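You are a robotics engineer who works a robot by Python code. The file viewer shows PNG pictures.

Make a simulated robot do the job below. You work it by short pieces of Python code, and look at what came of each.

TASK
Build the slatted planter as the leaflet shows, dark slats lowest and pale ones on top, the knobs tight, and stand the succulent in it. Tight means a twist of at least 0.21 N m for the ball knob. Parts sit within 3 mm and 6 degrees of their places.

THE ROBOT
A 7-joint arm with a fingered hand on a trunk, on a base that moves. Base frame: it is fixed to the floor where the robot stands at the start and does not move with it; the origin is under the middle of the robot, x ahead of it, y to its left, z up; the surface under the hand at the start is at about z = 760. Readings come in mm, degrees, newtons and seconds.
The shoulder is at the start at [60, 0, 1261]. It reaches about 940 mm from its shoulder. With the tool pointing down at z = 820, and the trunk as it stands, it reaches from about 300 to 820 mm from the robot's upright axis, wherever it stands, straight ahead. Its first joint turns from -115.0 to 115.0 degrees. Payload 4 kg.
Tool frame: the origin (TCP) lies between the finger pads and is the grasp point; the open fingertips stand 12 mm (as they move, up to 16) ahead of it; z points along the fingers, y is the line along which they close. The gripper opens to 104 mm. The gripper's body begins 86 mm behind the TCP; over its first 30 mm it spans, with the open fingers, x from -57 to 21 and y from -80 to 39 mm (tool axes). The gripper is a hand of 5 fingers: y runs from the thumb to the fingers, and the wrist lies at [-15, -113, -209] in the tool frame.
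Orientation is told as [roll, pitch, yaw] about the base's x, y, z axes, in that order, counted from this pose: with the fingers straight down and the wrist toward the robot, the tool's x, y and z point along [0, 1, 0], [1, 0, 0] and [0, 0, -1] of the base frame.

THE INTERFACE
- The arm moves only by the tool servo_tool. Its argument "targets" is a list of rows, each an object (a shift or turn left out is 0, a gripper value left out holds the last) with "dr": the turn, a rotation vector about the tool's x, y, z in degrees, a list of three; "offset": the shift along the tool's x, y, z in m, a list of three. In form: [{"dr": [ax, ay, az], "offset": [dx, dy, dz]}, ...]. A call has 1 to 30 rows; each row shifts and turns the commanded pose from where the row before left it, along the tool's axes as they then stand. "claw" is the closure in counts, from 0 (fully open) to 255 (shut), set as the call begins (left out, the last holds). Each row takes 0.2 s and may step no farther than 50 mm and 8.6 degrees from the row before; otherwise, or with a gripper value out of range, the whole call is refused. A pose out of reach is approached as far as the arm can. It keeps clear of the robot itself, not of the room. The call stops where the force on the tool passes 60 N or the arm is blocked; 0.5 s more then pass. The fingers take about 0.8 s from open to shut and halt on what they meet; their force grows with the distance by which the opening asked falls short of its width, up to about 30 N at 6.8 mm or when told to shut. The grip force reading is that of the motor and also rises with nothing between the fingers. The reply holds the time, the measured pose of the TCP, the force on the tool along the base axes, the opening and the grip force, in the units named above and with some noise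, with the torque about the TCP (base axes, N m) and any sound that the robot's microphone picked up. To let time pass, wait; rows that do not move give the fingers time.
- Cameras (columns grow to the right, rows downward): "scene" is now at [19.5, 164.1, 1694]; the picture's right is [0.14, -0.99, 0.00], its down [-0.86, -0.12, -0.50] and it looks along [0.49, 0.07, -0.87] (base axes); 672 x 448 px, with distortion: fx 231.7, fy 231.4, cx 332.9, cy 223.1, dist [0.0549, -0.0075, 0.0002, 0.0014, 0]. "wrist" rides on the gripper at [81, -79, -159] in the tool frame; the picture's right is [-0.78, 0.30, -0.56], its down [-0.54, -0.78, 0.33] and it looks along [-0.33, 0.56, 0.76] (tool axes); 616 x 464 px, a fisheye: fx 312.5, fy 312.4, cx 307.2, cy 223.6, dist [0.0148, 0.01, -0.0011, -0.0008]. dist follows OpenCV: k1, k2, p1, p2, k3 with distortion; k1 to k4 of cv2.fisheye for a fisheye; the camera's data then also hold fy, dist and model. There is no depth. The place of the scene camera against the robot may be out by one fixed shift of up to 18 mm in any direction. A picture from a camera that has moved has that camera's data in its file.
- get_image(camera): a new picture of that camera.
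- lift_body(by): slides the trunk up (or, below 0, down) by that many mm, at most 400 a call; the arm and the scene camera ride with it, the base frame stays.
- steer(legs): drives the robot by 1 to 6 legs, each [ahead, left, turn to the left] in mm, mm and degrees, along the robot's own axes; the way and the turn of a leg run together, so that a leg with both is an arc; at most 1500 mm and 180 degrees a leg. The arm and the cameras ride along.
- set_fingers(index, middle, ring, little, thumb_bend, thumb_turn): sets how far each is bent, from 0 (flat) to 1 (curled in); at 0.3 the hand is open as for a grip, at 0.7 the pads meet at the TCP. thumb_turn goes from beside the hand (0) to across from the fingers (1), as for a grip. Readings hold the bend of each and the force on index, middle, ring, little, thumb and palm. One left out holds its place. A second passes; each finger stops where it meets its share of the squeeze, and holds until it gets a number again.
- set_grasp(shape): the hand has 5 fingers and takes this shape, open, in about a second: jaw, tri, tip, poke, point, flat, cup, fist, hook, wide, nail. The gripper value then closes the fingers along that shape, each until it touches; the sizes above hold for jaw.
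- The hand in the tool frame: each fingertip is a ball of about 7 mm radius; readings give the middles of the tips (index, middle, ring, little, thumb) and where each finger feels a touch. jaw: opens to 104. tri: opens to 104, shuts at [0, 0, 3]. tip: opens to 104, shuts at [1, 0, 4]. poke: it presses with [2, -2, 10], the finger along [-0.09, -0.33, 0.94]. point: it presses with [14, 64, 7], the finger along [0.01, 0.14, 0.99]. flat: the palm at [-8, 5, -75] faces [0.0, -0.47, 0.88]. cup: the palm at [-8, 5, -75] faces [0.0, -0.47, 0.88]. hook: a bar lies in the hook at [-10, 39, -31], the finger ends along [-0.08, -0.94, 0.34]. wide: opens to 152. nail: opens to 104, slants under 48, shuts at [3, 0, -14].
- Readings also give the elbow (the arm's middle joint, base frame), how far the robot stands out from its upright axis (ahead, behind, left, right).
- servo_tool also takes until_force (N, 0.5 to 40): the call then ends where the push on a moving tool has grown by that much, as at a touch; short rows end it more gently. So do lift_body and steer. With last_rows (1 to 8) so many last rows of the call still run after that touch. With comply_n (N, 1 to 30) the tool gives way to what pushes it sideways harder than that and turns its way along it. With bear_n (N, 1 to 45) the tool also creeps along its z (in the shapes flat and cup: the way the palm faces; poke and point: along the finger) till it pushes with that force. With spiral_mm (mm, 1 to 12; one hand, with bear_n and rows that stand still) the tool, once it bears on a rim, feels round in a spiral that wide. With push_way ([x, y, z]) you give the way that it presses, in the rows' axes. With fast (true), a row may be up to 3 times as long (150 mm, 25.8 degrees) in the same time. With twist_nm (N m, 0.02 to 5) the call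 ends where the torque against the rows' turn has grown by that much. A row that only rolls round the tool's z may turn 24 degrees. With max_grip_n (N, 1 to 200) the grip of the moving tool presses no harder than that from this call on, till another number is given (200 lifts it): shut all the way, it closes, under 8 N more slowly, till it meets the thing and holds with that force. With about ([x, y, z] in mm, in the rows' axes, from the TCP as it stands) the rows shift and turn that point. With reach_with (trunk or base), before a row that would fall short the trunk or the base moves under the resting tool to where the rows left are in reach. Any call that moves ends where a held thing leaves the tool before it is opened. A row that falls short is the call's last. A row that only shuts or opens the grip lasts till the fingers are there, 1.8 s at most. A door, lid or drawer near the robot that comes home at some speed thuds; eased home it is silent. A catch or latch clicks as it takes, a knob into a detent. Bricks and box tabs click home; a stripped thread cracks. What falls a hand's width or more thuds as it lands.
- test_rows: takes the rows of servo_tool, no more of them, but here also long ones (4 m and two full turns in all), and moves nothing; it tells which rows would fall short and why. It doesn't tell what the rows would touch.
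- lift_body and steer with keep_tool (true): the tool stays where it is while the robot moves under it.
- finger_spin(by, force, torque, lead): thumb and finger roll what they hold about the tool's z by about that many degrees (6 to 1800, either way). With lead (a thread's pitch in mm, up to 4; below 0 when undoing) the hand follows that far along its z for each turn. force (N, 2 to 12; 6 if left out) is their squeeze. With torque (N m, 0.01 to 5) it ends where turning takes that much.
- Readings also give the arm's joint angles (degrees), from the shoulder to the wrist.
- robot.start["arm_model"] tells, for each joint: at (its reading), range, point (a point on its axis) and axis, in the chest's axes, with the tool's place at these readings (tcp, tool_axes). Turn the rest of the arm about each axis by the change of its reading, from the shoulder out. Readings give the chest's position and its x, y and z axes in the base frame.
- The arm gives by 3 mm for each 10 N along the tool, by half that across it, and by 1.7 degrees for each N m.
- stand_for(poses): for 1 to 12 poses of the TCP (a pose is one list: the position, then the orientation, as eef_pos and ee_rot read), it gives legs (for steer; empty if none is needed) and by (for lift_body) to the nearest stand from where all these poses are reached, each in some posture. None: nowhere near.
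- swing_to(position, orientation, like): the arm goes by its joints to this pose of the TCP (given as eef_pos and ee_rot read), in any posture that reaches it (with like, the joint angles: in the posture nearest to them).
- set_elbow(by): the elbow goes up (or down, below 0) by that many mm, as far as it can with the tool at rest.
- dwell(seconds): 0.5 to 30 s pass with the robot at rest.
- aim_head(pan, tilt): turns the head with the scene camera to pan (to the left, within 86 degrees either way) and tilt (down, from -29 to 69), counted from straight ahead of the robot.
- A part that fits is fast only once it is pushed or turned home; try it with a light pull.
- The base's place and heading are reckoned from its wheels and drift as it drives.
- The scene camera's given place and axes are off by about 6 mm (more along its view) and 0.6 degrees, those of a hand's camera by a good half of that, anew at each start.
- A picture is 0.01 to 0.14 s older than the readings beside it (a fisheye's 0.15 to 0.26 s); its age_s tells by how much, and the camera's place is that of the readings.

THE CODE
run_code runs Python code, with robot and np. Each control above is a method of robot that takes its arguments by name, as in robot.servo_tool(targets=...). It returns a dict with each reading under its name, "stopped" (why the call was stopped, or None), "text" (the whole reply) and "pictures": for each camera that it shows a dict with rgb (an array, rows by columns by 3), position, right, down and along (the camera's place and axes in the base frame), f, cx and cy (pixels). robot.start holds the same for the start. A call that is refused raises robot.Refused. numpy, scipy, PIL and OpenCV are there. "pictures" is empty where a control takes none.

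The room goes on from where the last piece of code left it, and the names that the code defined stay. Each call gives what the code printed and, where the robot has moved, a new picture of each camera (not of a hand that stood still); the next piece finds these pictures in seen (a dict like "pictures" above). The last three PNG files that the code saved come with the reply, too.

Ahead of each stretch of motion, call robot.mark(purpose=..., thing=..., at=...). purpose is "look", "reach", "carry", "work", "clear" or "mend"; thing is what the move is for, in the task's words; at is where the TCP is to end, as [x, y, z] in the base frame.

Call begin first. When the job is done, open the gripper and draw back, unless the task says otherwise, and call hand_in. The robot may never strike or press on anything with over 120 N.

Request:
begin()

```text
The code runs in /workdir/runs/start0.
time_s: 0.0
eef_pos: [467.7, -79.7, 1083.3]
ee_rot: [0.0, 0.1, 0.0]
wrist_force: [-0.3, -0.4, -0.4]
ft_torque: [0.02, -0.03, -0.01]
width: 103.7
grasp_force: 0.0
shape: jaw
bend: [0.3, 0.3, 0.3, 0.3, 0.3, 0.97]
finger forces: [0.0, 0.1, 0.0, 0.0, 0.0, 0.0]
fingertips: [[6.2, 57.7, 2.6], [-10.7, 58.4, 4.3], [-28.4, 58.8, 0.2], [-43.5, 56.6, -19.4], [-0.1, -58.6, 1.7]]
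joint angles: [-1.1, 21.7, -21.2, 127.4, -76.0, -17.9, 64.9]
elbow: [190.4, 3.6, 1583.7]
trunk travel left (down, up): [-841.0, 149.0]
robot x, y, heading: [3.0, 2.6, -0.0]
stands out: [544.0, 276.0, 276.0, 276.0]
chest position: [1.7, 0.8, 1260.8]
chest axes: [[1.0, 0.0, -0.0011], [0.0, 1.0, -0.0004], [0.0011, 0.0004, 1.0]]
head pan, tilt: [7.8, 60.1]
at 0 s; pictures: scene, wrist
```

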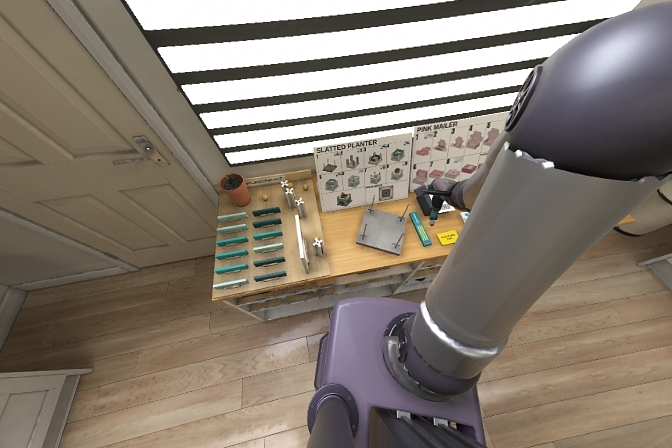

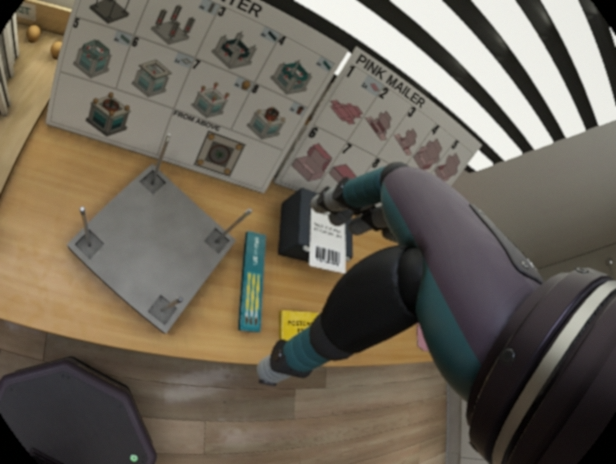

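```python
import cv2, os
from PIL import Image
print(robot.start.keys())
print(robot.start["arm_model"])
P=robot.start["pictures"]
for k,v in P.items():
    print(k,{a:(b if a!='rgb' else b.shape) for a,b in v.items()})
def crop(img,box,s,name):
    x0,y0,x1,y1=box
    c=cv2.resize(np.ascontiguousarray(img[y0:y1,x0:x1]),None,fx=s,fy=s,interpolation=cv2.INTER_CUBIC)
    Image.fromarray(c).save(name); return c
crop(P['scene']['rgb'],(200,120,480,310),5,'a.png')
crop(P['wrist']['rgb'],(40,0,360,200),4,'b.png')
print(os.getcwd(), os.listdir('.'))
```

```text
dict_keys(['stopped', 'text', 'time_s', 'eef_pos', 'ee_rot', 'wrist_force', 'ft_torque', 'width', 'grasp_force', 'shape', 'bend', 'finger forces', 'fingertips', 'joint angles', 'elbow', 'trunk travel left (down, up)', 'robot x, y, heading', 'stands out', 'chest position', 'chest axes', 'head pan, tilt', 'pictures', 'arm_model'])
{'at': [-1.12, 21.74, -21.18, 127.39, -75.98, -17.87, 64.87], 'range': [[-112.0, 112.0], [-18.0, 155.0], [-147.0, 147.0], [2.0, 152.0], [-164.0, 164.0], [-115.0, 115.0], [-172.0, 172.0]], 'point': [[58.7, -0.5, -99.8], [58.6, -0.6, 0.2], [97.4, 0.2, 97.8], [187.9, 1.8, 325.4], [240.5, -29.2, 231.6], [352.3, -95.3, 32.1], [394.5, -95.3, -23.7]], 'axis': [[0.0011, 0.0004, -1.0], [-0.0196, 0.9998, 0.0004], [0.3693, 0.0069, 0.9293], [0.3173, 0.9389, -0.133], [0.4697, -0.2775, -0.8381], [-0.7224, 0.4248, -0.5456], [0.6028, 0.0003, -0.7979]], 'slides': [False, False, False, False, False, False, False], 'tcp': [466.0, -80.2, -177.0], 'tool_axes': [[0.0, 1.0, 0.0003], [1.0, 0.0, 0.0012], [0.0012, 0.0003, -1.0]]}
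scene {'position': array([  19.5,  164.1, 1694. ]), 'right': array([ 1.350e-01, -9.909e-01,  3.000e-04]), 'down': array([-0.8599, -0.1173, -0.4968]), 'along': array([ 0.4923,  0.0668, -0.8679]), 'f': 231.7, 'cx': 332.9, 'cy': 223.1, 'fy': 231.4, 'dist': array([ 0.0549, -0.0075,  0.0002,  0.0014,  0.    ]), 'model': 'radial', 'age_s': 0.037, 'rgb': (448, 672, 3)}
wrist {'position': array([ 390.3,    2.2, 1241.6]), 'right': array([ 0.2974, -0.7758,  0.5565]), 'down': array([-0.777 , -0.5354, -0.3312]), 'along': array([ 0.5549, -0.3339, -0.762 ]), 'f': 312.5, 'cx': 307.2, 'cy': 223.6, 'fy': 312.4, 'dist': array([ 0.0148,  0.01  , -0.0011, -0.0008]), 'model': 'fisheye', 'age_s': 0.178, 'rgb': (464, 616, 3)}
/workdir/runs/start0 ['now.json', '.link', '.new', 'a.png', '.mark', '.shown', 'printed.txt', 'pics', 'b.png']
at 0 s; pictures: a.png, b.png
```

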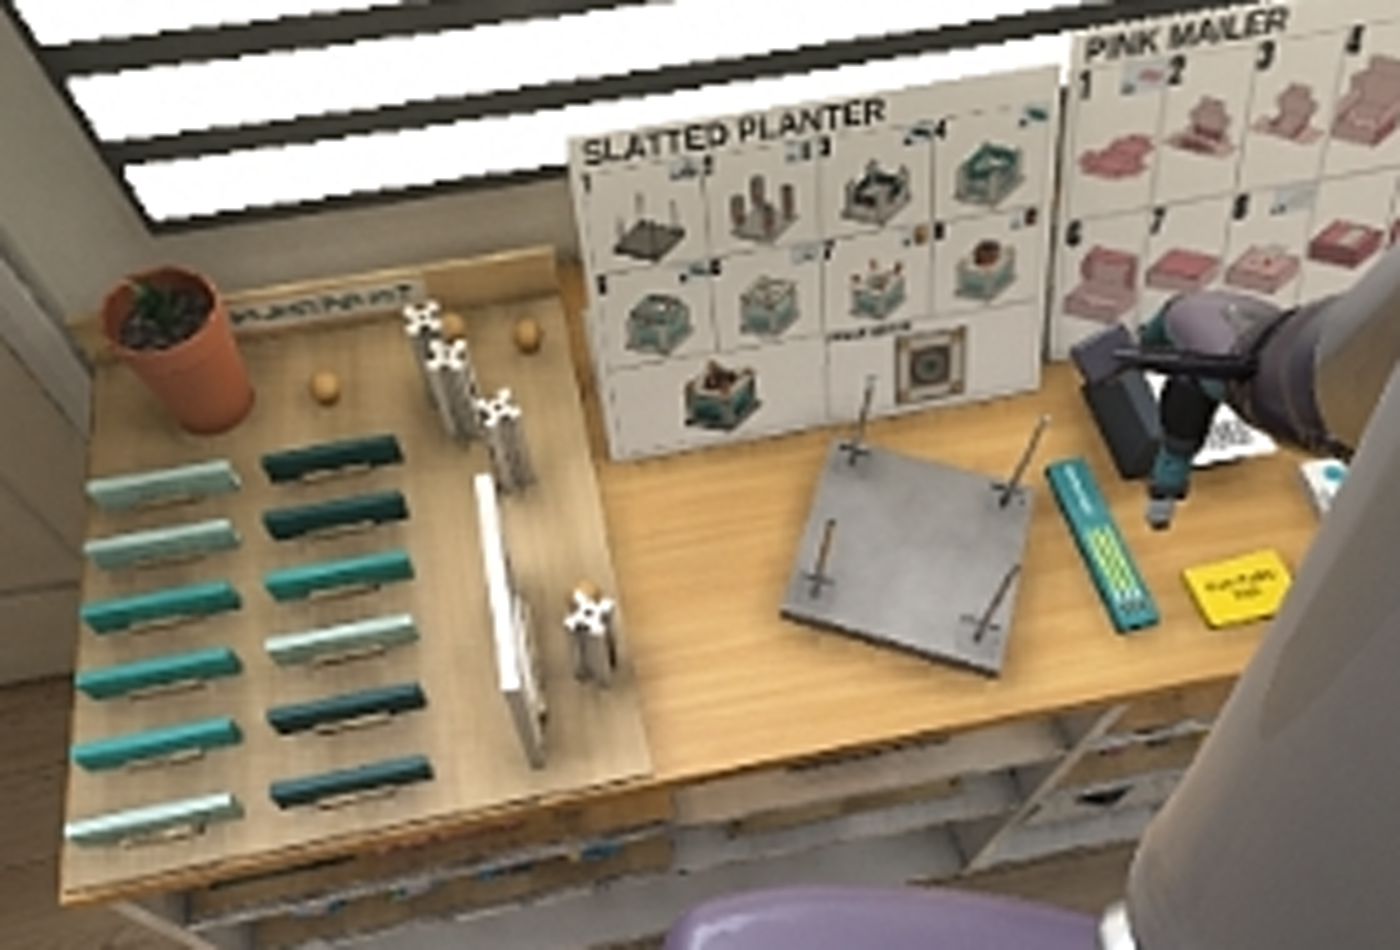

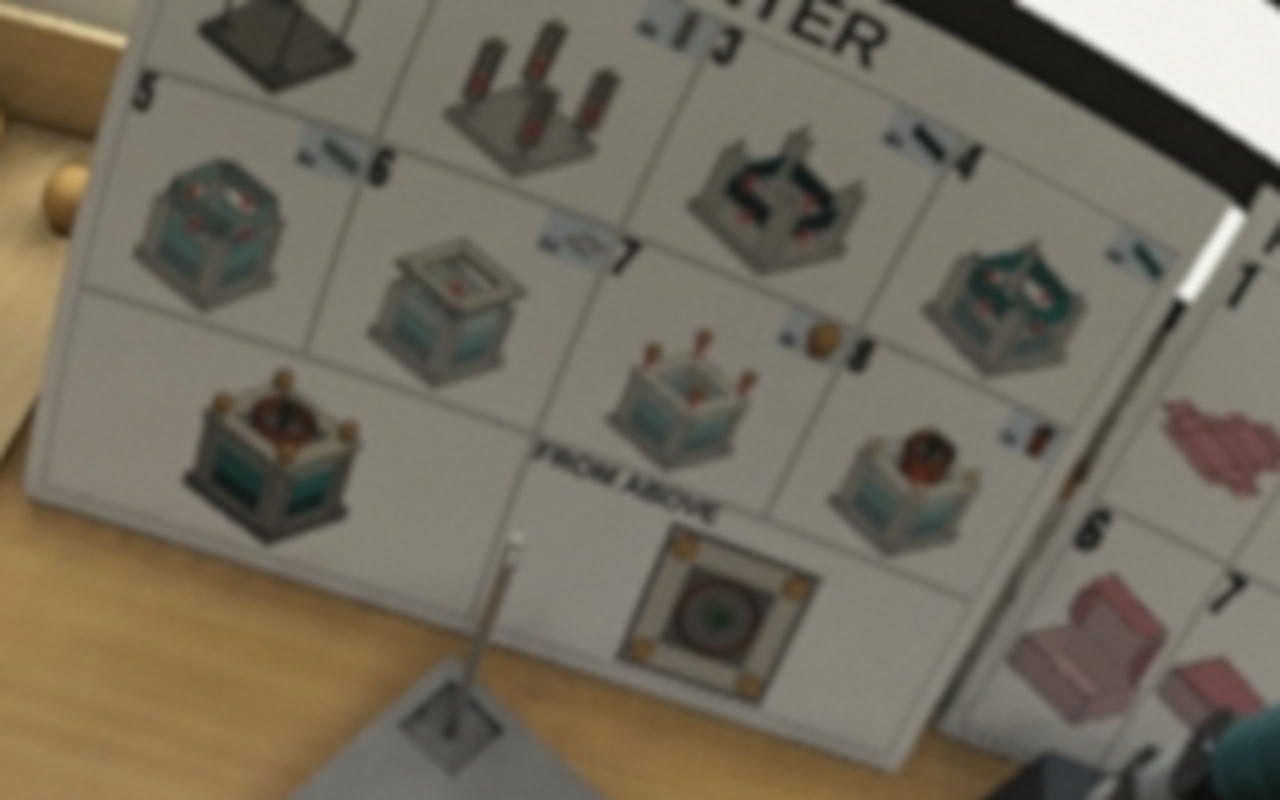

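```python
import json, time
from scipy.spatial.transform import Rotation as Rot
from scipy.optimize import least_squares
np.set_printoptions(precision=2,suppress=True,linewidth=160)
def Kof(c): return np.array([[c['f'],0,c['cx']],[0,c['fy'],c['cy']],[0,0,1.]])
def Rc(c):
    M=np.array([c['right'],c['down'],c['along']],float).T
    u,s,vt=np.linalg.svd(M); return u@vt
def ray(c,uv):
    uv=np.array(uv,float).reshape(-1,1,2)
    if c['model']=='fisheye': n=cv2.fisheye.undistortPoints(uv,Kof(c),np.array(c['dist'],float))
    else: n=cv2.undistortPointsIter(uv,Kof(c),np.array(c['dist'],float),None,None,(3,50,1e-9))
    n=n.reshape(-1,2); d=np.c_[n,np.ones(len(n))]@Rc(c).T
    return d/np.linalg.norm(d,axis=1,keepdims=True)
def proj(c,X):
    X=np.array(X,float).reshape(-1,3); Y=(X-c['position'])@Rc(c)
    if c['model']=='fisheye':
        r=np.hypot(Y[:,0],Y[:,1])+1e-12; th=np.arctan2(r,Y[:,2]); k=c['dist']
        td=th*(1+k[0]*th**2+k[1]*th**4+k[2]*th**6+k[3]*th**8)
        return np.c_[c['f']*td*Y[:,0]/r+c['cx'],c['fy']*td*Y[:,1]/r+c['cy']]
    return cv2.projectPoints(Y,np.zeros(3),np.zeros(3),Kof(c),np.array(c['dist'],float))[0].reshape(-1,2)
def onz(c,uv,z):
    d=ray(c,uv); t=(z-c['position'][2])/d[:,2]; return c['position']+d*t[:,None]
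def tri(obs):
    A=np.zeros((3,3));b=np.zeros(3)
    for c,uv in obs:
        d=ray(c,uv)[0]; M=np.eye(3)-np.outer(d,d); A+=M; b+=M@c['position']
    X=np.linalg.solve(A,b)
    return X,[ (proj(c,X)[0]-np.array(uv)).round(1).tolist() for c,uv in obs]
def grab(cam,n=6):
    ims=[]
    for i in range(n):
        r=robot.get_image(camera=cam); c=r['pictures'][cam]; ims.append(c)
    c=dict(ims[-1]); c['rgb']=np.mean([i['rgb'].astype(float) for i in ims],0).round().astype(np.uint8)
    for k in ['position','right','down','along']: c[k]=np.mean([i[k] for i in ims],0)
    return c
def zoom(c,box,s,name,pts=None,gain=1.0,grid=True):
    x0,y0,x1,y1=box; img=c['rgb']
    M=np.array([[1/s,0,x0],[0,1/s,y0]],float)
    o=cv2.warpAffine(np.ascontiguousarray(img),M,(int((x1-x0)*s),int((y1-y0)*s)),flags=cv2.INTER_CUBIC|cv2.WARP_INVERSE_MAP)
    o=np.clip(o.astype(float)*gain,0,255).astype(np.uint8)
    if grid:
        st=10 if s>=5 else 20
        for x in range((x0//st+1)*st,x1,st):
            cv2.line(o,(int((x-x0)*s),0),(int((x-x0)*s),8),(255,0,0),1); cv2.putText(o,str(x),(int((x-x0)*s)-12,20),0,0.38,(255,0,0),1)
        for y in range((y0//st+1)*st,y1,st):
            cv2.line(o,(0,int((y-y0)*s)),(8,int((y-y0)*s)),(255,0,0),1); cv2.putText(o,str(y),(10,int((y-y0)*s)+4),0,0.38,(255,0,0),1)
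    if pts is not None:
        for p in pts: cv2.circle(o,(int(round((p[0]-x0)*s)),int(round((p[1]-y0)*s))),2,(255,0,255),-1)
    if name: Image.fromarray(o).save(name)
    return o
S0=grab('scene',10); W0=grab('wrist',10)
r=robot.get_image(camera='scene'); print(r.keys(), r['text'])
zoom(S0,(205,165,345,305),8,'a.png')
zoom(W0,(50,120,270,340),5,'b.png',gain=1.3)
zoom(S0,(345,185,425,265),12,'c.png')
```

```text
dict_keys(['stopped', 'text', 'taken', 'pictures']) taken
at 0 s; pictures: a.png, b.png, c.png
```

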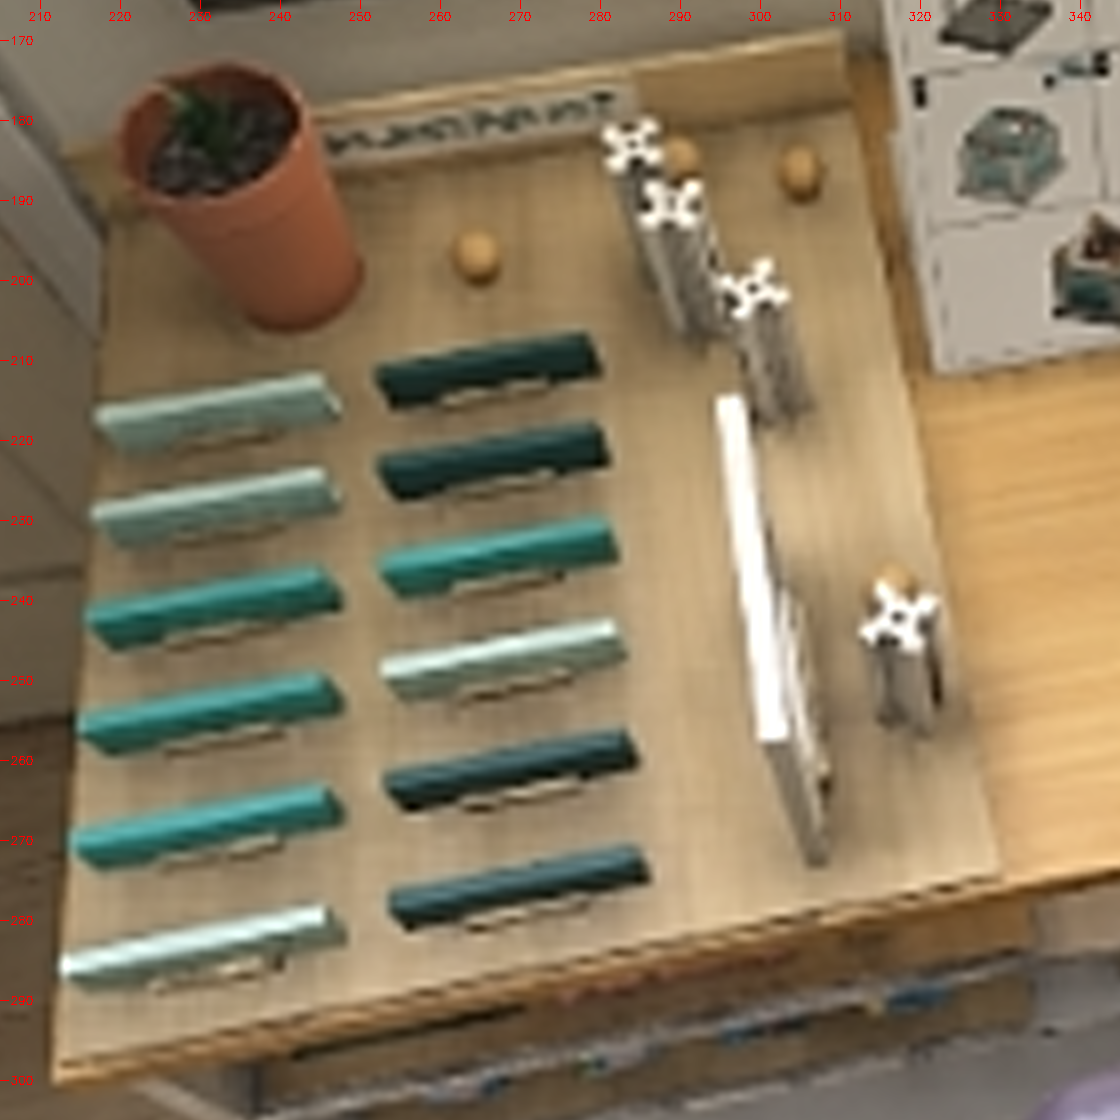

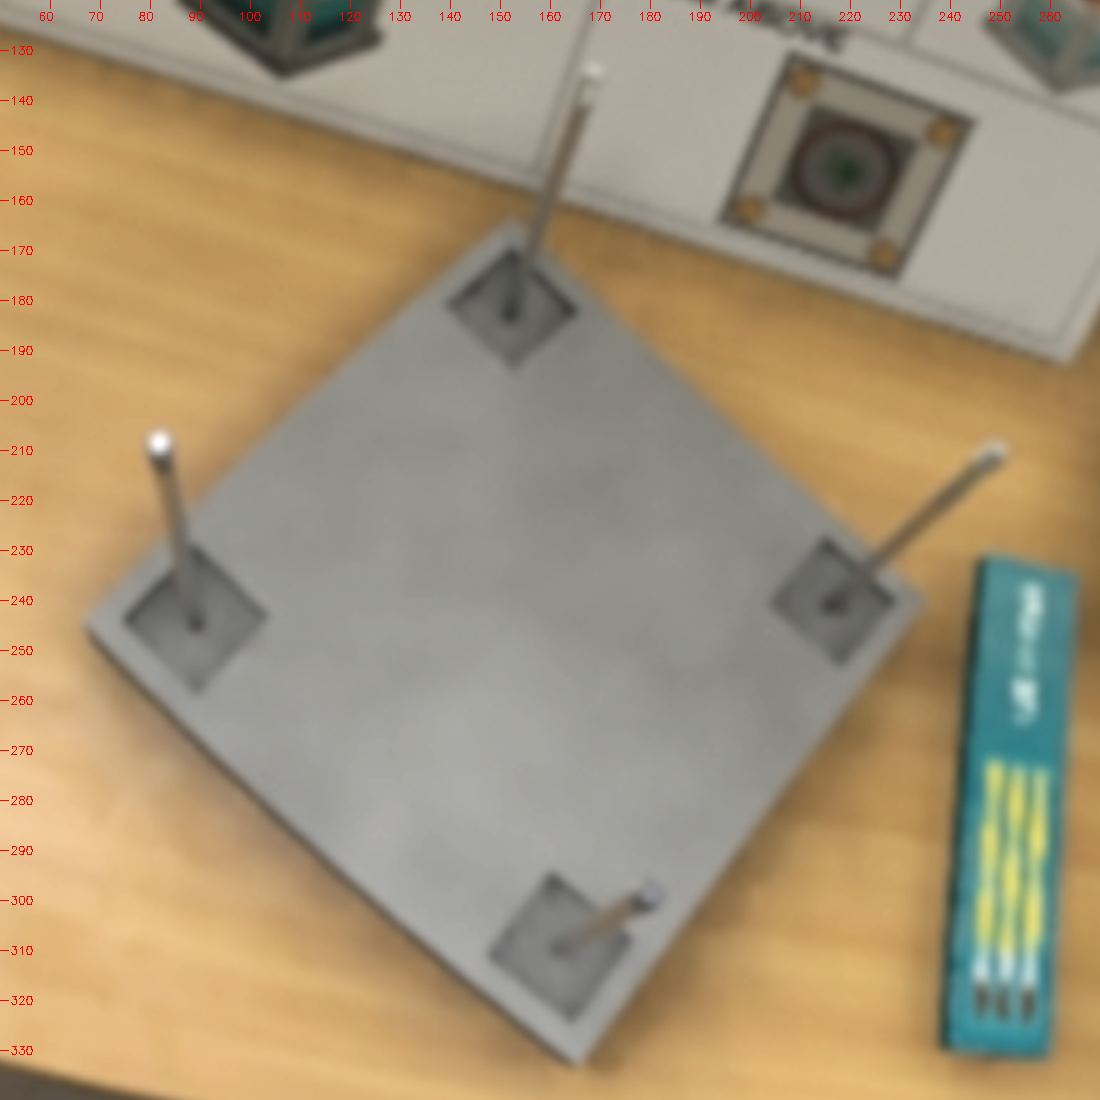

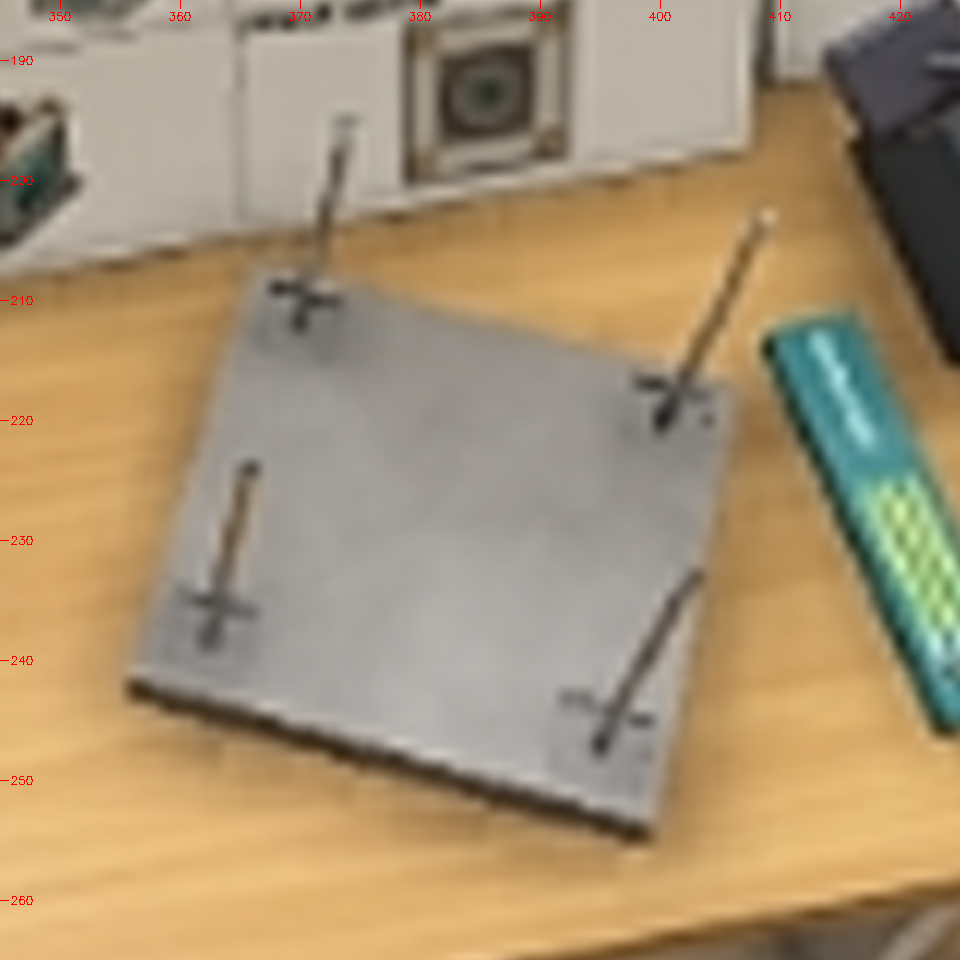

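```python
wb={'A':(152.2,182.6),'B':(217,240.8),'C':(161.6,309.6),'D':(89.2,244.6)}
wt={'A':(168.6,134.2),'B':(249,210),'C':(180.4,298.6),'D':(81.8,208.4)}
sb={'A':(370,212),'B':(400.2,220.5),'C':(395,247.3),'D':(362.3,238.3)}
st={'A':(373.8,195),'B':(408.8,203),'C':(403.3,232.3),'D':(366,223.5)}
for k in 'ABCD':
    print(k,tri([(W0,wb[k]),(S0,sb[k])]),tri([(W0,wt[k]),(S0,st[k])]))
    b=onz(W0,wb[k],766)[0]
    print('   w',b, onz(S0,sb[k],766)[0])
    zs=np.arange(800,920,1.); print('   top z', zs[np.argmin([np.linalg.norm(proj(W0,[b[0],b[1],z])[0]-wt[k]) for z in zs])])
print('plate',onz(W0,[(152.5,163),(235.5,240.5),(165.5,332.5),(67,244.5)],770))
print('pocket D',onz(W0,[(74.5,244),(89,229),(104,243),(89.3,259)],770))
print('posts top',onz(S0,[(284,183),(289,190.3),(299,201),(317.3,242.3)],865))
print('posts bot',onz(S0,[(293,205),(302.5,215.5),(318.7,253.5)],765))
print('knobs',onz(S0,[(264.6,196.7),(289.7,184.8),(305.2,186.3),(316.7,237.7)],780))
print('slats L',onz(S0,[(217,217),(245,212),(216.5,229),(245,224),(215.7,242),(246,236),(215,255.5),(246,249.5),(214,270),(246,263.5),(213,286),(246,279)],795))
print('slats R',onz(S0,[(252,211.5),(278.5,207),(252,222.5),(279.5,218),(252.5,235),(280.5,230),(252.7,249),(281.7,243),(253,262.5),(283,256.5),(253.5,277.5),(284.5,271)],795))
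print('frame',onz(S0,[(296.3,214.5),(301.6,257.3)],920),onz(S0,[(307.3,272.7)],765))
print('pot',onz(S0,[(241.5,199.5)],765),onz(S0,[(231.5,181.5)],880))
print('tray',onz(S0,[(211.5,299),(330,274.5),(311,179),(218,192)],765))
print('leaflet',onz(S0,[(322,211.5),(407.5,197.5)],760))
```

```text
A (array([610.69,  73.16, 796.48]), [[-0.1, 0.6], [-0.1, -0.2]]) (array([614.15,  74.95, 921.6 ]), [[-0.5, 0.9], [-0.0, -0.3]])
   w [626.77  78.56 766.  ] [629.74  69.67 766.  ]
   top z 906.0
B (array([596.62, -65.81, 776.49]), [[0.7, 1.4], [-0.5, -0.3]]) (array([567.58, -54.19, 955.56]), [[0.4, 1.8], [-0.3, -0.4]])
   w [602.79 -65.14 766.  ] [601.66 -70.58 766.  ]
   top z 901.0
C (array([454.94, -39.88, 784.42]), [[1.5, 2.0], [-0.8, -0.4]]) (array([455.07, -39.61, 921.3 ]), [[1.8, 2.2], [-0.7, -0.3]])
   w [458.98 -38.21 766.  ] [462.39 -47.32 766.  ]
   top z 908.0
D (array([479.16,  98.32, 783.51]), [[0.3, 1.4], [-0.3, -0.4]]) (array([478.92,  98.71, 916.06]), [[0.1, 2.7], [-0.3, -0.6]])
   w [484.04 103.58 766.  ] [486.37  95.66 766.  ]
   top z 906.0
plate [[655.31  98.33 770.  ]
 [619.63 -92.18 770.  ]
 [431.14 -57.85 770.  ]
 [464.46 130.98 770.  ]]
pocket D [[471.48 121.88 770.  ]
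 [502.47 116.44 770.  ]
 [497.82  85.29 770.  ]
 [465.66  90.83 770.  ]]
posts top [[668.61 477.4  865.  ]
 [630.97 445.48 865.  ]
 [579.82 389.23 865.  ]
 [395.1  276.97 865.  ]]
posts bot [[620.34 440.18 765.  ]
 [568.01 382.93 765.  ]
 [389.04 275.71 765.  ]]
knobs [[639.33 581.99 780.  ]
 [727.89 478.66 780.  ]
 [729.23 400.1  780.  ]
 [455.16 294.89 780.  ]]
slats L [[490.47 753.03 795.  ]
 [533.14 638.99 795.  ]
 [431.56 731.96 795.  ]
 [472.25 618.81 795.  ]
 [371.38 711.41 795.  ]
 [415.42 595.47 795.  ]
 [312.83 690.72 795.  ]
 [354.7  575.26 795.  ]
 [253.86 670.72 795.  ]
 [295.73 555.52 795.  ]
 [193.28 649.6  795.  ]
 [234.82 534.99 795.  ]]
slats R [[540.1  608.53 795.  ]
 [580.77 495.32 795.  ]
 [483.82 590.77 795.  ]
 [523.18 475.97 795.  ]
 [423.76 569.52 795.  ]
 [463.79 456.37 795.  ]
 [360.5  548.55 795.  ]
 [403.33 435.84 795.  ]
 [303.43 529.09 795.  ]
 [344.46 415.55 795.  ]
 [244.21 508.11 795.  ]
 [285.34 394.67 795.  ]]
frame [[477.73 371.44 920.  ]
 [305.05 314.72 920.  ]] [[299.55 308.08 765.  ]]
pot [[617.64 694.45 765.  ]] [[632.22 704.07 880.  ]]
tray [[151.17 651.64 765.  ]
 [304.6  214.69 765.  ]
 [791.96 383.47 765.  ]
 [645.36 822.2  765.  ]]
leaflet [[ 605.66  296.28  760.  ]
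 [ 743.   -108.05  760.  ]]
at 0 s; pictures: none, as the robot has not moved
```

```python
AM=robot.start['arm_model']
q0=np.array(AM['at']); QR=np.array(AM['range']); JP=np.array(AM['point']); JA=np.array(AM['axis']); JA/=np.linalg.norm(JA,axis=1,keepdims=True)
R0=np.array([[0,1,0],[1,0,0],[0,0,-1.]]).T
def Rof(rpy): return Rot.from_euler('xyz',rpy,degrees=True).as_matrix()@R0
def rpyof(R): return Rot.from_matrix(R@R0.T).as_euler('xyz',degrees=True)
def Rz(a): return Rot.from_euler('z',a,degrees=True).as_matrix()
def rv(v): return Rot.from_rotvec(np.radians(v)).as_matrix()
def fk(q,full=False):
    R=np.eye(3);t=np.zeros(3);pts=[];ax=[]
    for i in range(7):
        pts.append(R@JP[i]+t); ax.append(R@JA[i])
        Ri=cv2.Rodrigues(JA[i]*np.radians(q[i]-q0[i]))[0]
        t=t+R@(JP[i]-Ri@JP[i]); R=R@Ri
    p=R@np.array(AM['tcp'])+t; Rt=R@np.array(AM['tool_axes']).T
    return (p,Rt,np.array(pts),np.array(ax)) if full else (p,Rt)
def ik(p,R,chest,head,qi=None,marg=4,it=120):
    Rh=Rz(head); pc=Rh.T@(np.array(p)-chest); Rt=Rh.T@R
    q=np.array(q0 if qi is None else qi,float)
    mid=QR.mean(1); hw=(QR[:,1]-QR[:,0])/2
    for k in range(it):
        pp,RR,pts,ax=fk(q,True)
        e=np.r_[(pc-pp)/300,cv2.Rodrigues(Rt@RR.T)[0].ravel()]
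        J=np.r_[np.cross(ax,pp-pts).T/300,ax.T]
        Ji=J.T@np.linalg.inv(J@J.T+1e-3*np.eye(6))
        g=-((q-mid)/hw)**5*0.1*(k<it-15)
        dq=Ji@e+(np.eye(7)-Ji@J)@g
        m=np.abs(dq).max(); 
        if m>0.2: dq*=0.2/m
        q=np.clip(q+np.degrees(dq),QR[:,0]+marg,QR[:,1]-marg)
    pp,RR=fk(q)
    return q,np.linalg.norm(pc-pp),np.degrees(np.linalg.norm(cv2.Rodrigues(Rt@RR.T)[0]))
print(np.linalg.norm(JP[3]-JP[1]),np.linalg.norm(JP[5]-JP[3]),np.linalg.norm(JP[6]-JP[5]))
TA=19.3
U=Rz(TA)[:,0]; V=Rz(TA)[:,1]
poses={'slatL0':([512,696,800],19.5),'slatL5':([214,592,800],19.5),'slatR5':([265,451,800],19.5),'slatR5up':([265,451,950],19.5),'post3':([392,276,880],0),'post0':([655,470,880],20),'knob':([728,478,780],25),'knob2':([729,400,780],20),'pot':([620,695,890],35),'potup':([620,695,1050],35),
 'A':([627,78,1030],-10),'B':([603,-65,1030],-10),'C':([459,-38,1030],-10),'CD':([471,33,800],-10),'AB':([615,7,800],-10),'DA+':([555,91,800],80),'DA+u':([555,91,950],80),'DA-':([555,91,800],-100),'DA-u':([555,91,950],-100),'CB+':([531,-52,800],80),'CB+u':([531,-52,950],80),'CB-':([531,-52,800],-100),'CB-u':([531,-52,950],-100)}
for (du,dv,hd,z) in [(0,180,19.3,1261),(20,200,19.3,1180),(0,180,19.3,1120)]:
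    ch=du*U+dv*V+np.array([0,0,z]); print('stand',ch,hd)
    for k,(p,y) in poses.items():
        q,e,a=ik(p,Rof([0,0,y]),ch,hd)
        print('  ',k,q.round(0),round(e),round(a))
```

```text
349.9704130351593 349.9723703380025 69.96056031793913
stand [ -59.49  169.88 1261.  ] 19.3
   slatL0 [-35.  95. -18.  36. -15.  20.  53.] 0 0
   slatL5 [-75.  79. -24. 101.  48. -15.  24.] 0 0
   slatR5 [-49.  77. -14. 117.  20. -40.  30.] 0 0
   slatR5up [-58.  50. -26. 132.  12. -26.  32.] 0 0
   post3 [-23.  66. -27. 122.  -6. -37.  42.] 0 0
   post0 [  7.  81.  22.  53. -63.  17.  45.] 0 0
   knob [ -7. 115.  66.   6. -47.  36. -22.] 205 22
   knob2 [  3. 114.  62.   6. -50.  32. -15.] 110 11
   pot [-18. 102.  44.   6. -48.  39.   5.] 40 4
   potup [-12.  83.  45.  20. -54.  47.  14.] 0 0
   A [  1.  63. -50.  82. -90. -33. 120.] 0 0
   B [ 19.  65. -47.  76. -90. -40. 108.] 0 0
   C [ 26.  45. -33. 108. -77. -31.  73.] 0 0
   CD [ 18.  80. -27.  97. -29. -38.  44.] 0 0
   AB [ 30.  84. -14.  65. -63. -14.  69.] 0 0
   DA+ [ 25.  95. -37.  46. -96. -74.  44.] 0 0
   DA+u [  22.   75.  -36.   61. -105.  -80.   46.] 0 0
   DA- [ -7.  98. -53.  56.  28.  52. 101.] 0 0
   DA-u [ -9.  77. -49.  70.  15.  55.  97.] 0 0
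   CB+ [ 44. 104. -46.  23. -97. -85.  47.] 0 0
   CB+u [  39.   81.  -39.   45. -108.  -90.   44.] 0 0
   CB- [  8.  96. -49.  59.  23.  41.  91.] 0 0
   CB-u [  7.  74. -45.  73.   8.  44.  89.] 0 0
stand [ -47.23  195.37 1180.  ] 19.3
   slatL0 [-36.  78. -16.  58. -21.  14.  56.] 0 0
   slatL5 [-78.  65. -27. 114.  43. -15.  25.] 0 0
   slatR5 [-50.  63. -18. 130.  15. -40.  31.] 0 0
   slatR5up [-66.  31. -38. 140.  10. -16.  26.] 0 0
   post3 [-21.  49. -32. 131. -16. -32.  42.] 0 0
   post0 [ 14.  70.  28.  65. -67.  20.  46.] 0 0
   knob [-11. 101. -63.  26. -89. -35. 147.] 0 0
   knob2 [ -9.  96. -53.  38. -88. -33. 134.] 0 0
   pot [ -7.  84.  40.  34. -57.  35.  23.] 0 0
   potup [-35.  80. -80.  34. -94. -57. 163.] 0 0
   A [ -3.  60. -63.  83. -93. -45. 125.] 0 0
   B [ 18.  61. -57.  75. -94. -50. 114.] 0 0
   C [ 19.  38. -48. 106. -95. -40.  90.] 0 0
   CD [ 22.  67. -29. 105. -41. -37.  48.] 0 0
   AB [ 29.  73. -20.  74. -76. -19.  82.] 0 0
   DA+ [  26.   83.  -36.   57. -102.  -78.   42.] 0 0
   DA+u [  24.   65.  -37.   65. -111.  -85.   48.] 0 0
   DA- [ -7.  86. -50.  69.  22.  49.  95.] 0 0
   DA-u [ -6.  64. -47.  76.   5.  56.  95.] 0 0
   CB+ [  43.   91.  -42.   36. -104.  -89.   43.] 0 0
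   CB+u [  42.   73.  -38.   47. -114.  -95.   46.] 0 0
   CB- [ 10.  83. -46.  70.  14.  39.  87.] 0 0
   CB-u [ 12.  61. -41.  77.  -3.  46.  88.] 0 0
stand [ -59.49  169.88 1120.  ] 19.3
   slatL0 [-31.  74.  -7.  53. -31.  24.  56.] 0 0
   slatL5 [-85.  60. -39. 113.  25.  -2.  43.] 0 0
   slatR5 [-57.  51. -25. 131.  13. -27.  32.] 0 0
   slatR5up [-83.  24. -56. 134. -10.  -0.  45.] 0 0
   post3 [-28.  37. -36. 130. -23. -19.  47.] 0 0
   post0 [-30.  79. -64.  61. -90. -42. 142.] 0 0
   knob [-11.  98. -71.  21. -91. -41. 156.] 0 0
   knob2 [-11.  93. -62.  37. -89. -39. 143.] 0 0
   pot [-12.  85.  45.  20. -54.  45.  15.] 0 0
   potup [-19.  79. -85.   6. -98. -65. 168.] 60 10
   A [ -8.  62. -75.  79. -95. -54. 134.] 0 0
   B [ 12.  59. -66.  72. -96. -56. 122.] 0 0
   C [   4.   38.  -64.  104. -101.  -47.  103.] 0 0
   CD [ 18.  56. -29. 109. -47. -31.  53.] 0 0
   AB [ 21.  67. -28.  77. -85. -22.  98.] 0 0
   DA+ [  23.   76.  -36.   61. -105.  -79.   46.] 0 0
   DA+u [  22.   60.  -37.   64. -114.  -87.   54.] 0 0
   DA- [ -9.  78. -49.  70.  16.  54.  97.] 0 0
   DA-u [ -6.  58. -43.  72.  -2.  64.  98.] 0 0
   CB+ [  39.   83.  -39.   45. -108.  -89.   44.] 0 0
   CB+u [  39.   67.  -36.   48. -117.  -97.   50.] 0 0
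   CB- [  7.  75. -45.  72.   9.  43.  89.] 0 0
   CB-u [ 12.  54. -36.  75. -11.  54.  92.] 0 0
at 0 s; pictures: none, as the robot has not moved
```

```python
e=onz(W0,[(3,327),(130,352),(260,363),(400,365)],760); print(e, e@U)
robot.mark(purpose="reach",thing="post",at=[421,274,1083])
r=robot.steer(legs=[[-17,198,19.3]]); print(r['text'])
S1=grab('scene',8); W1=grab('wrist',8)
zoom(W1,(0,0,616,464),2.2,'a.png',gain=1.2)
```

```text
[[ 313.07  153.06  760.  ]
 [ 381.12  -24.77  760.  ]
 [ 453.76 -219.15  760.  ]
 [ 561.07 -550.91  760.  ]] [346.07 351.51 355.83 347.46]
time_s: 2.0
eef_pos: [421.8, 270.0, 1081.9]
ee_rot: [-0.1, 0.0, 18.9]
wrist_force: [-0.4, 0.7, -0.4]
ft_torque: [0.02, 0.01, -0.02]
width: 103.7
grasp_force: 0.0
shape: jaw
bend: [0.3, 0.3, 0.3, 0.3, 0.3, 0.97]
finger forces: [0.0, 0.1, 0.0, 0.0, 0.1, 0.0]
fingertips: [[6.2, 57.7, 2.6], [-10.7, 58.4, 4.3], [-28.4, 58.8, 0.2], [-43.5, 56.6, -19.4], [-0.1, -58.6, 1.7]]
joint angles: [-1.1, 21.7, -21.1, 127.3, -76.3, -17.7, 65.2]
elbow: [129.1, 256.2, 1583.3]
trunk travel left (down, up): [-841.0, 149.0]
robot x, y, heading: [-50.8, 190.3, 19.0]
stands out: [545.0, 276.0, 276.0, 276.0]
chest position: [-46.5, 192.4, 1260.6]
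chest axes: [[0.9458, 0.3248, -0.0011], [-0.3248, 0.9458, -0.0008], [0.0008, 0.0011, 1.0]]
head pan, tilt: [7.8, 60.1]
at 2 s; pictures: scene, wrist, a.png
```

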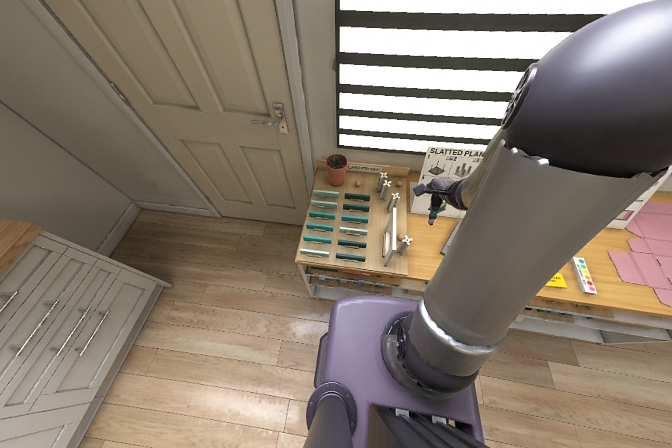

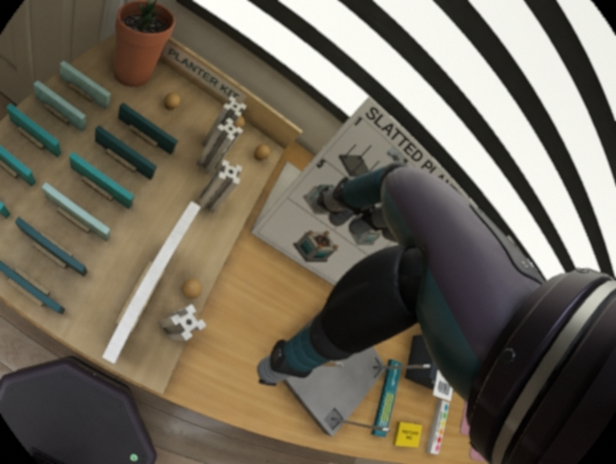

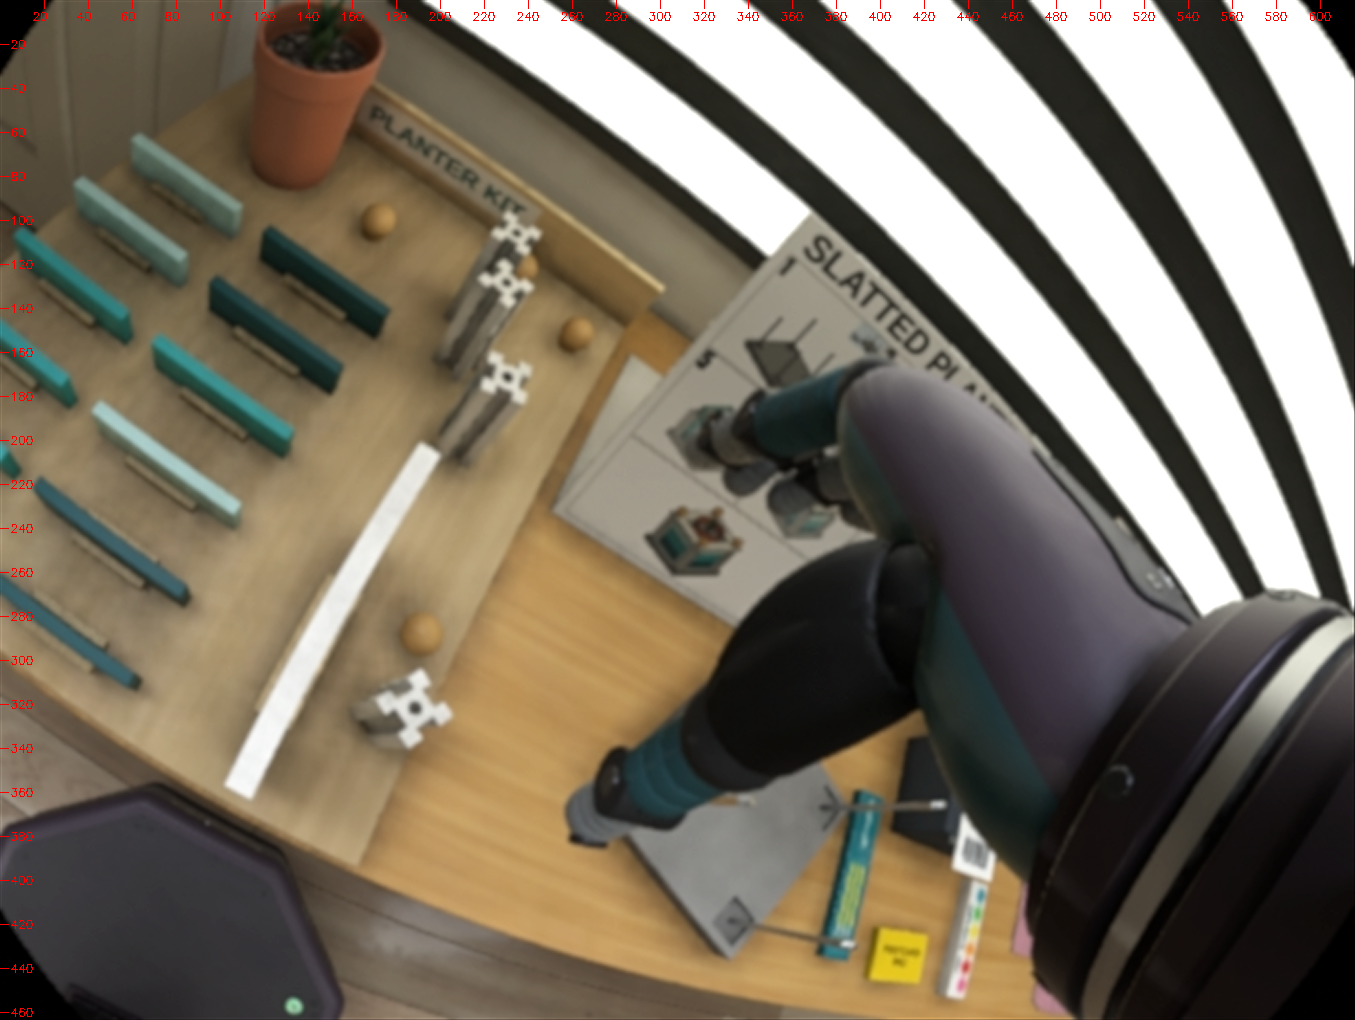

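```python
zoom(W1,(150,270,220,350),14,'a.png')
zoom(W1,(185,85,275,220),9,'b.png')
zoom(W1,(300,340,440,445),9,'c.png')
print({k:v for k,v in W1.items() if k!='rgb'})
```

```text
{'position': array([ 320.4,  320.7, 1243.7]), 'right': array([ 0.53, -0.64,  0.56]), 'down': array([-0.56, -0.76, -0.33]), 'along': array([ 0.63, -0.14, -0.76]), 'f': 312.5, 'cx': 307.2, 'cy': 223.6, 'fy': 312.4, 'dist': array([ 0.01,  0.01, -0.  , -0.  ]), 'model': 'fisheye', 'age_s': 0.175}
at 2 s; pictures: a.png, b.png, c.png
```

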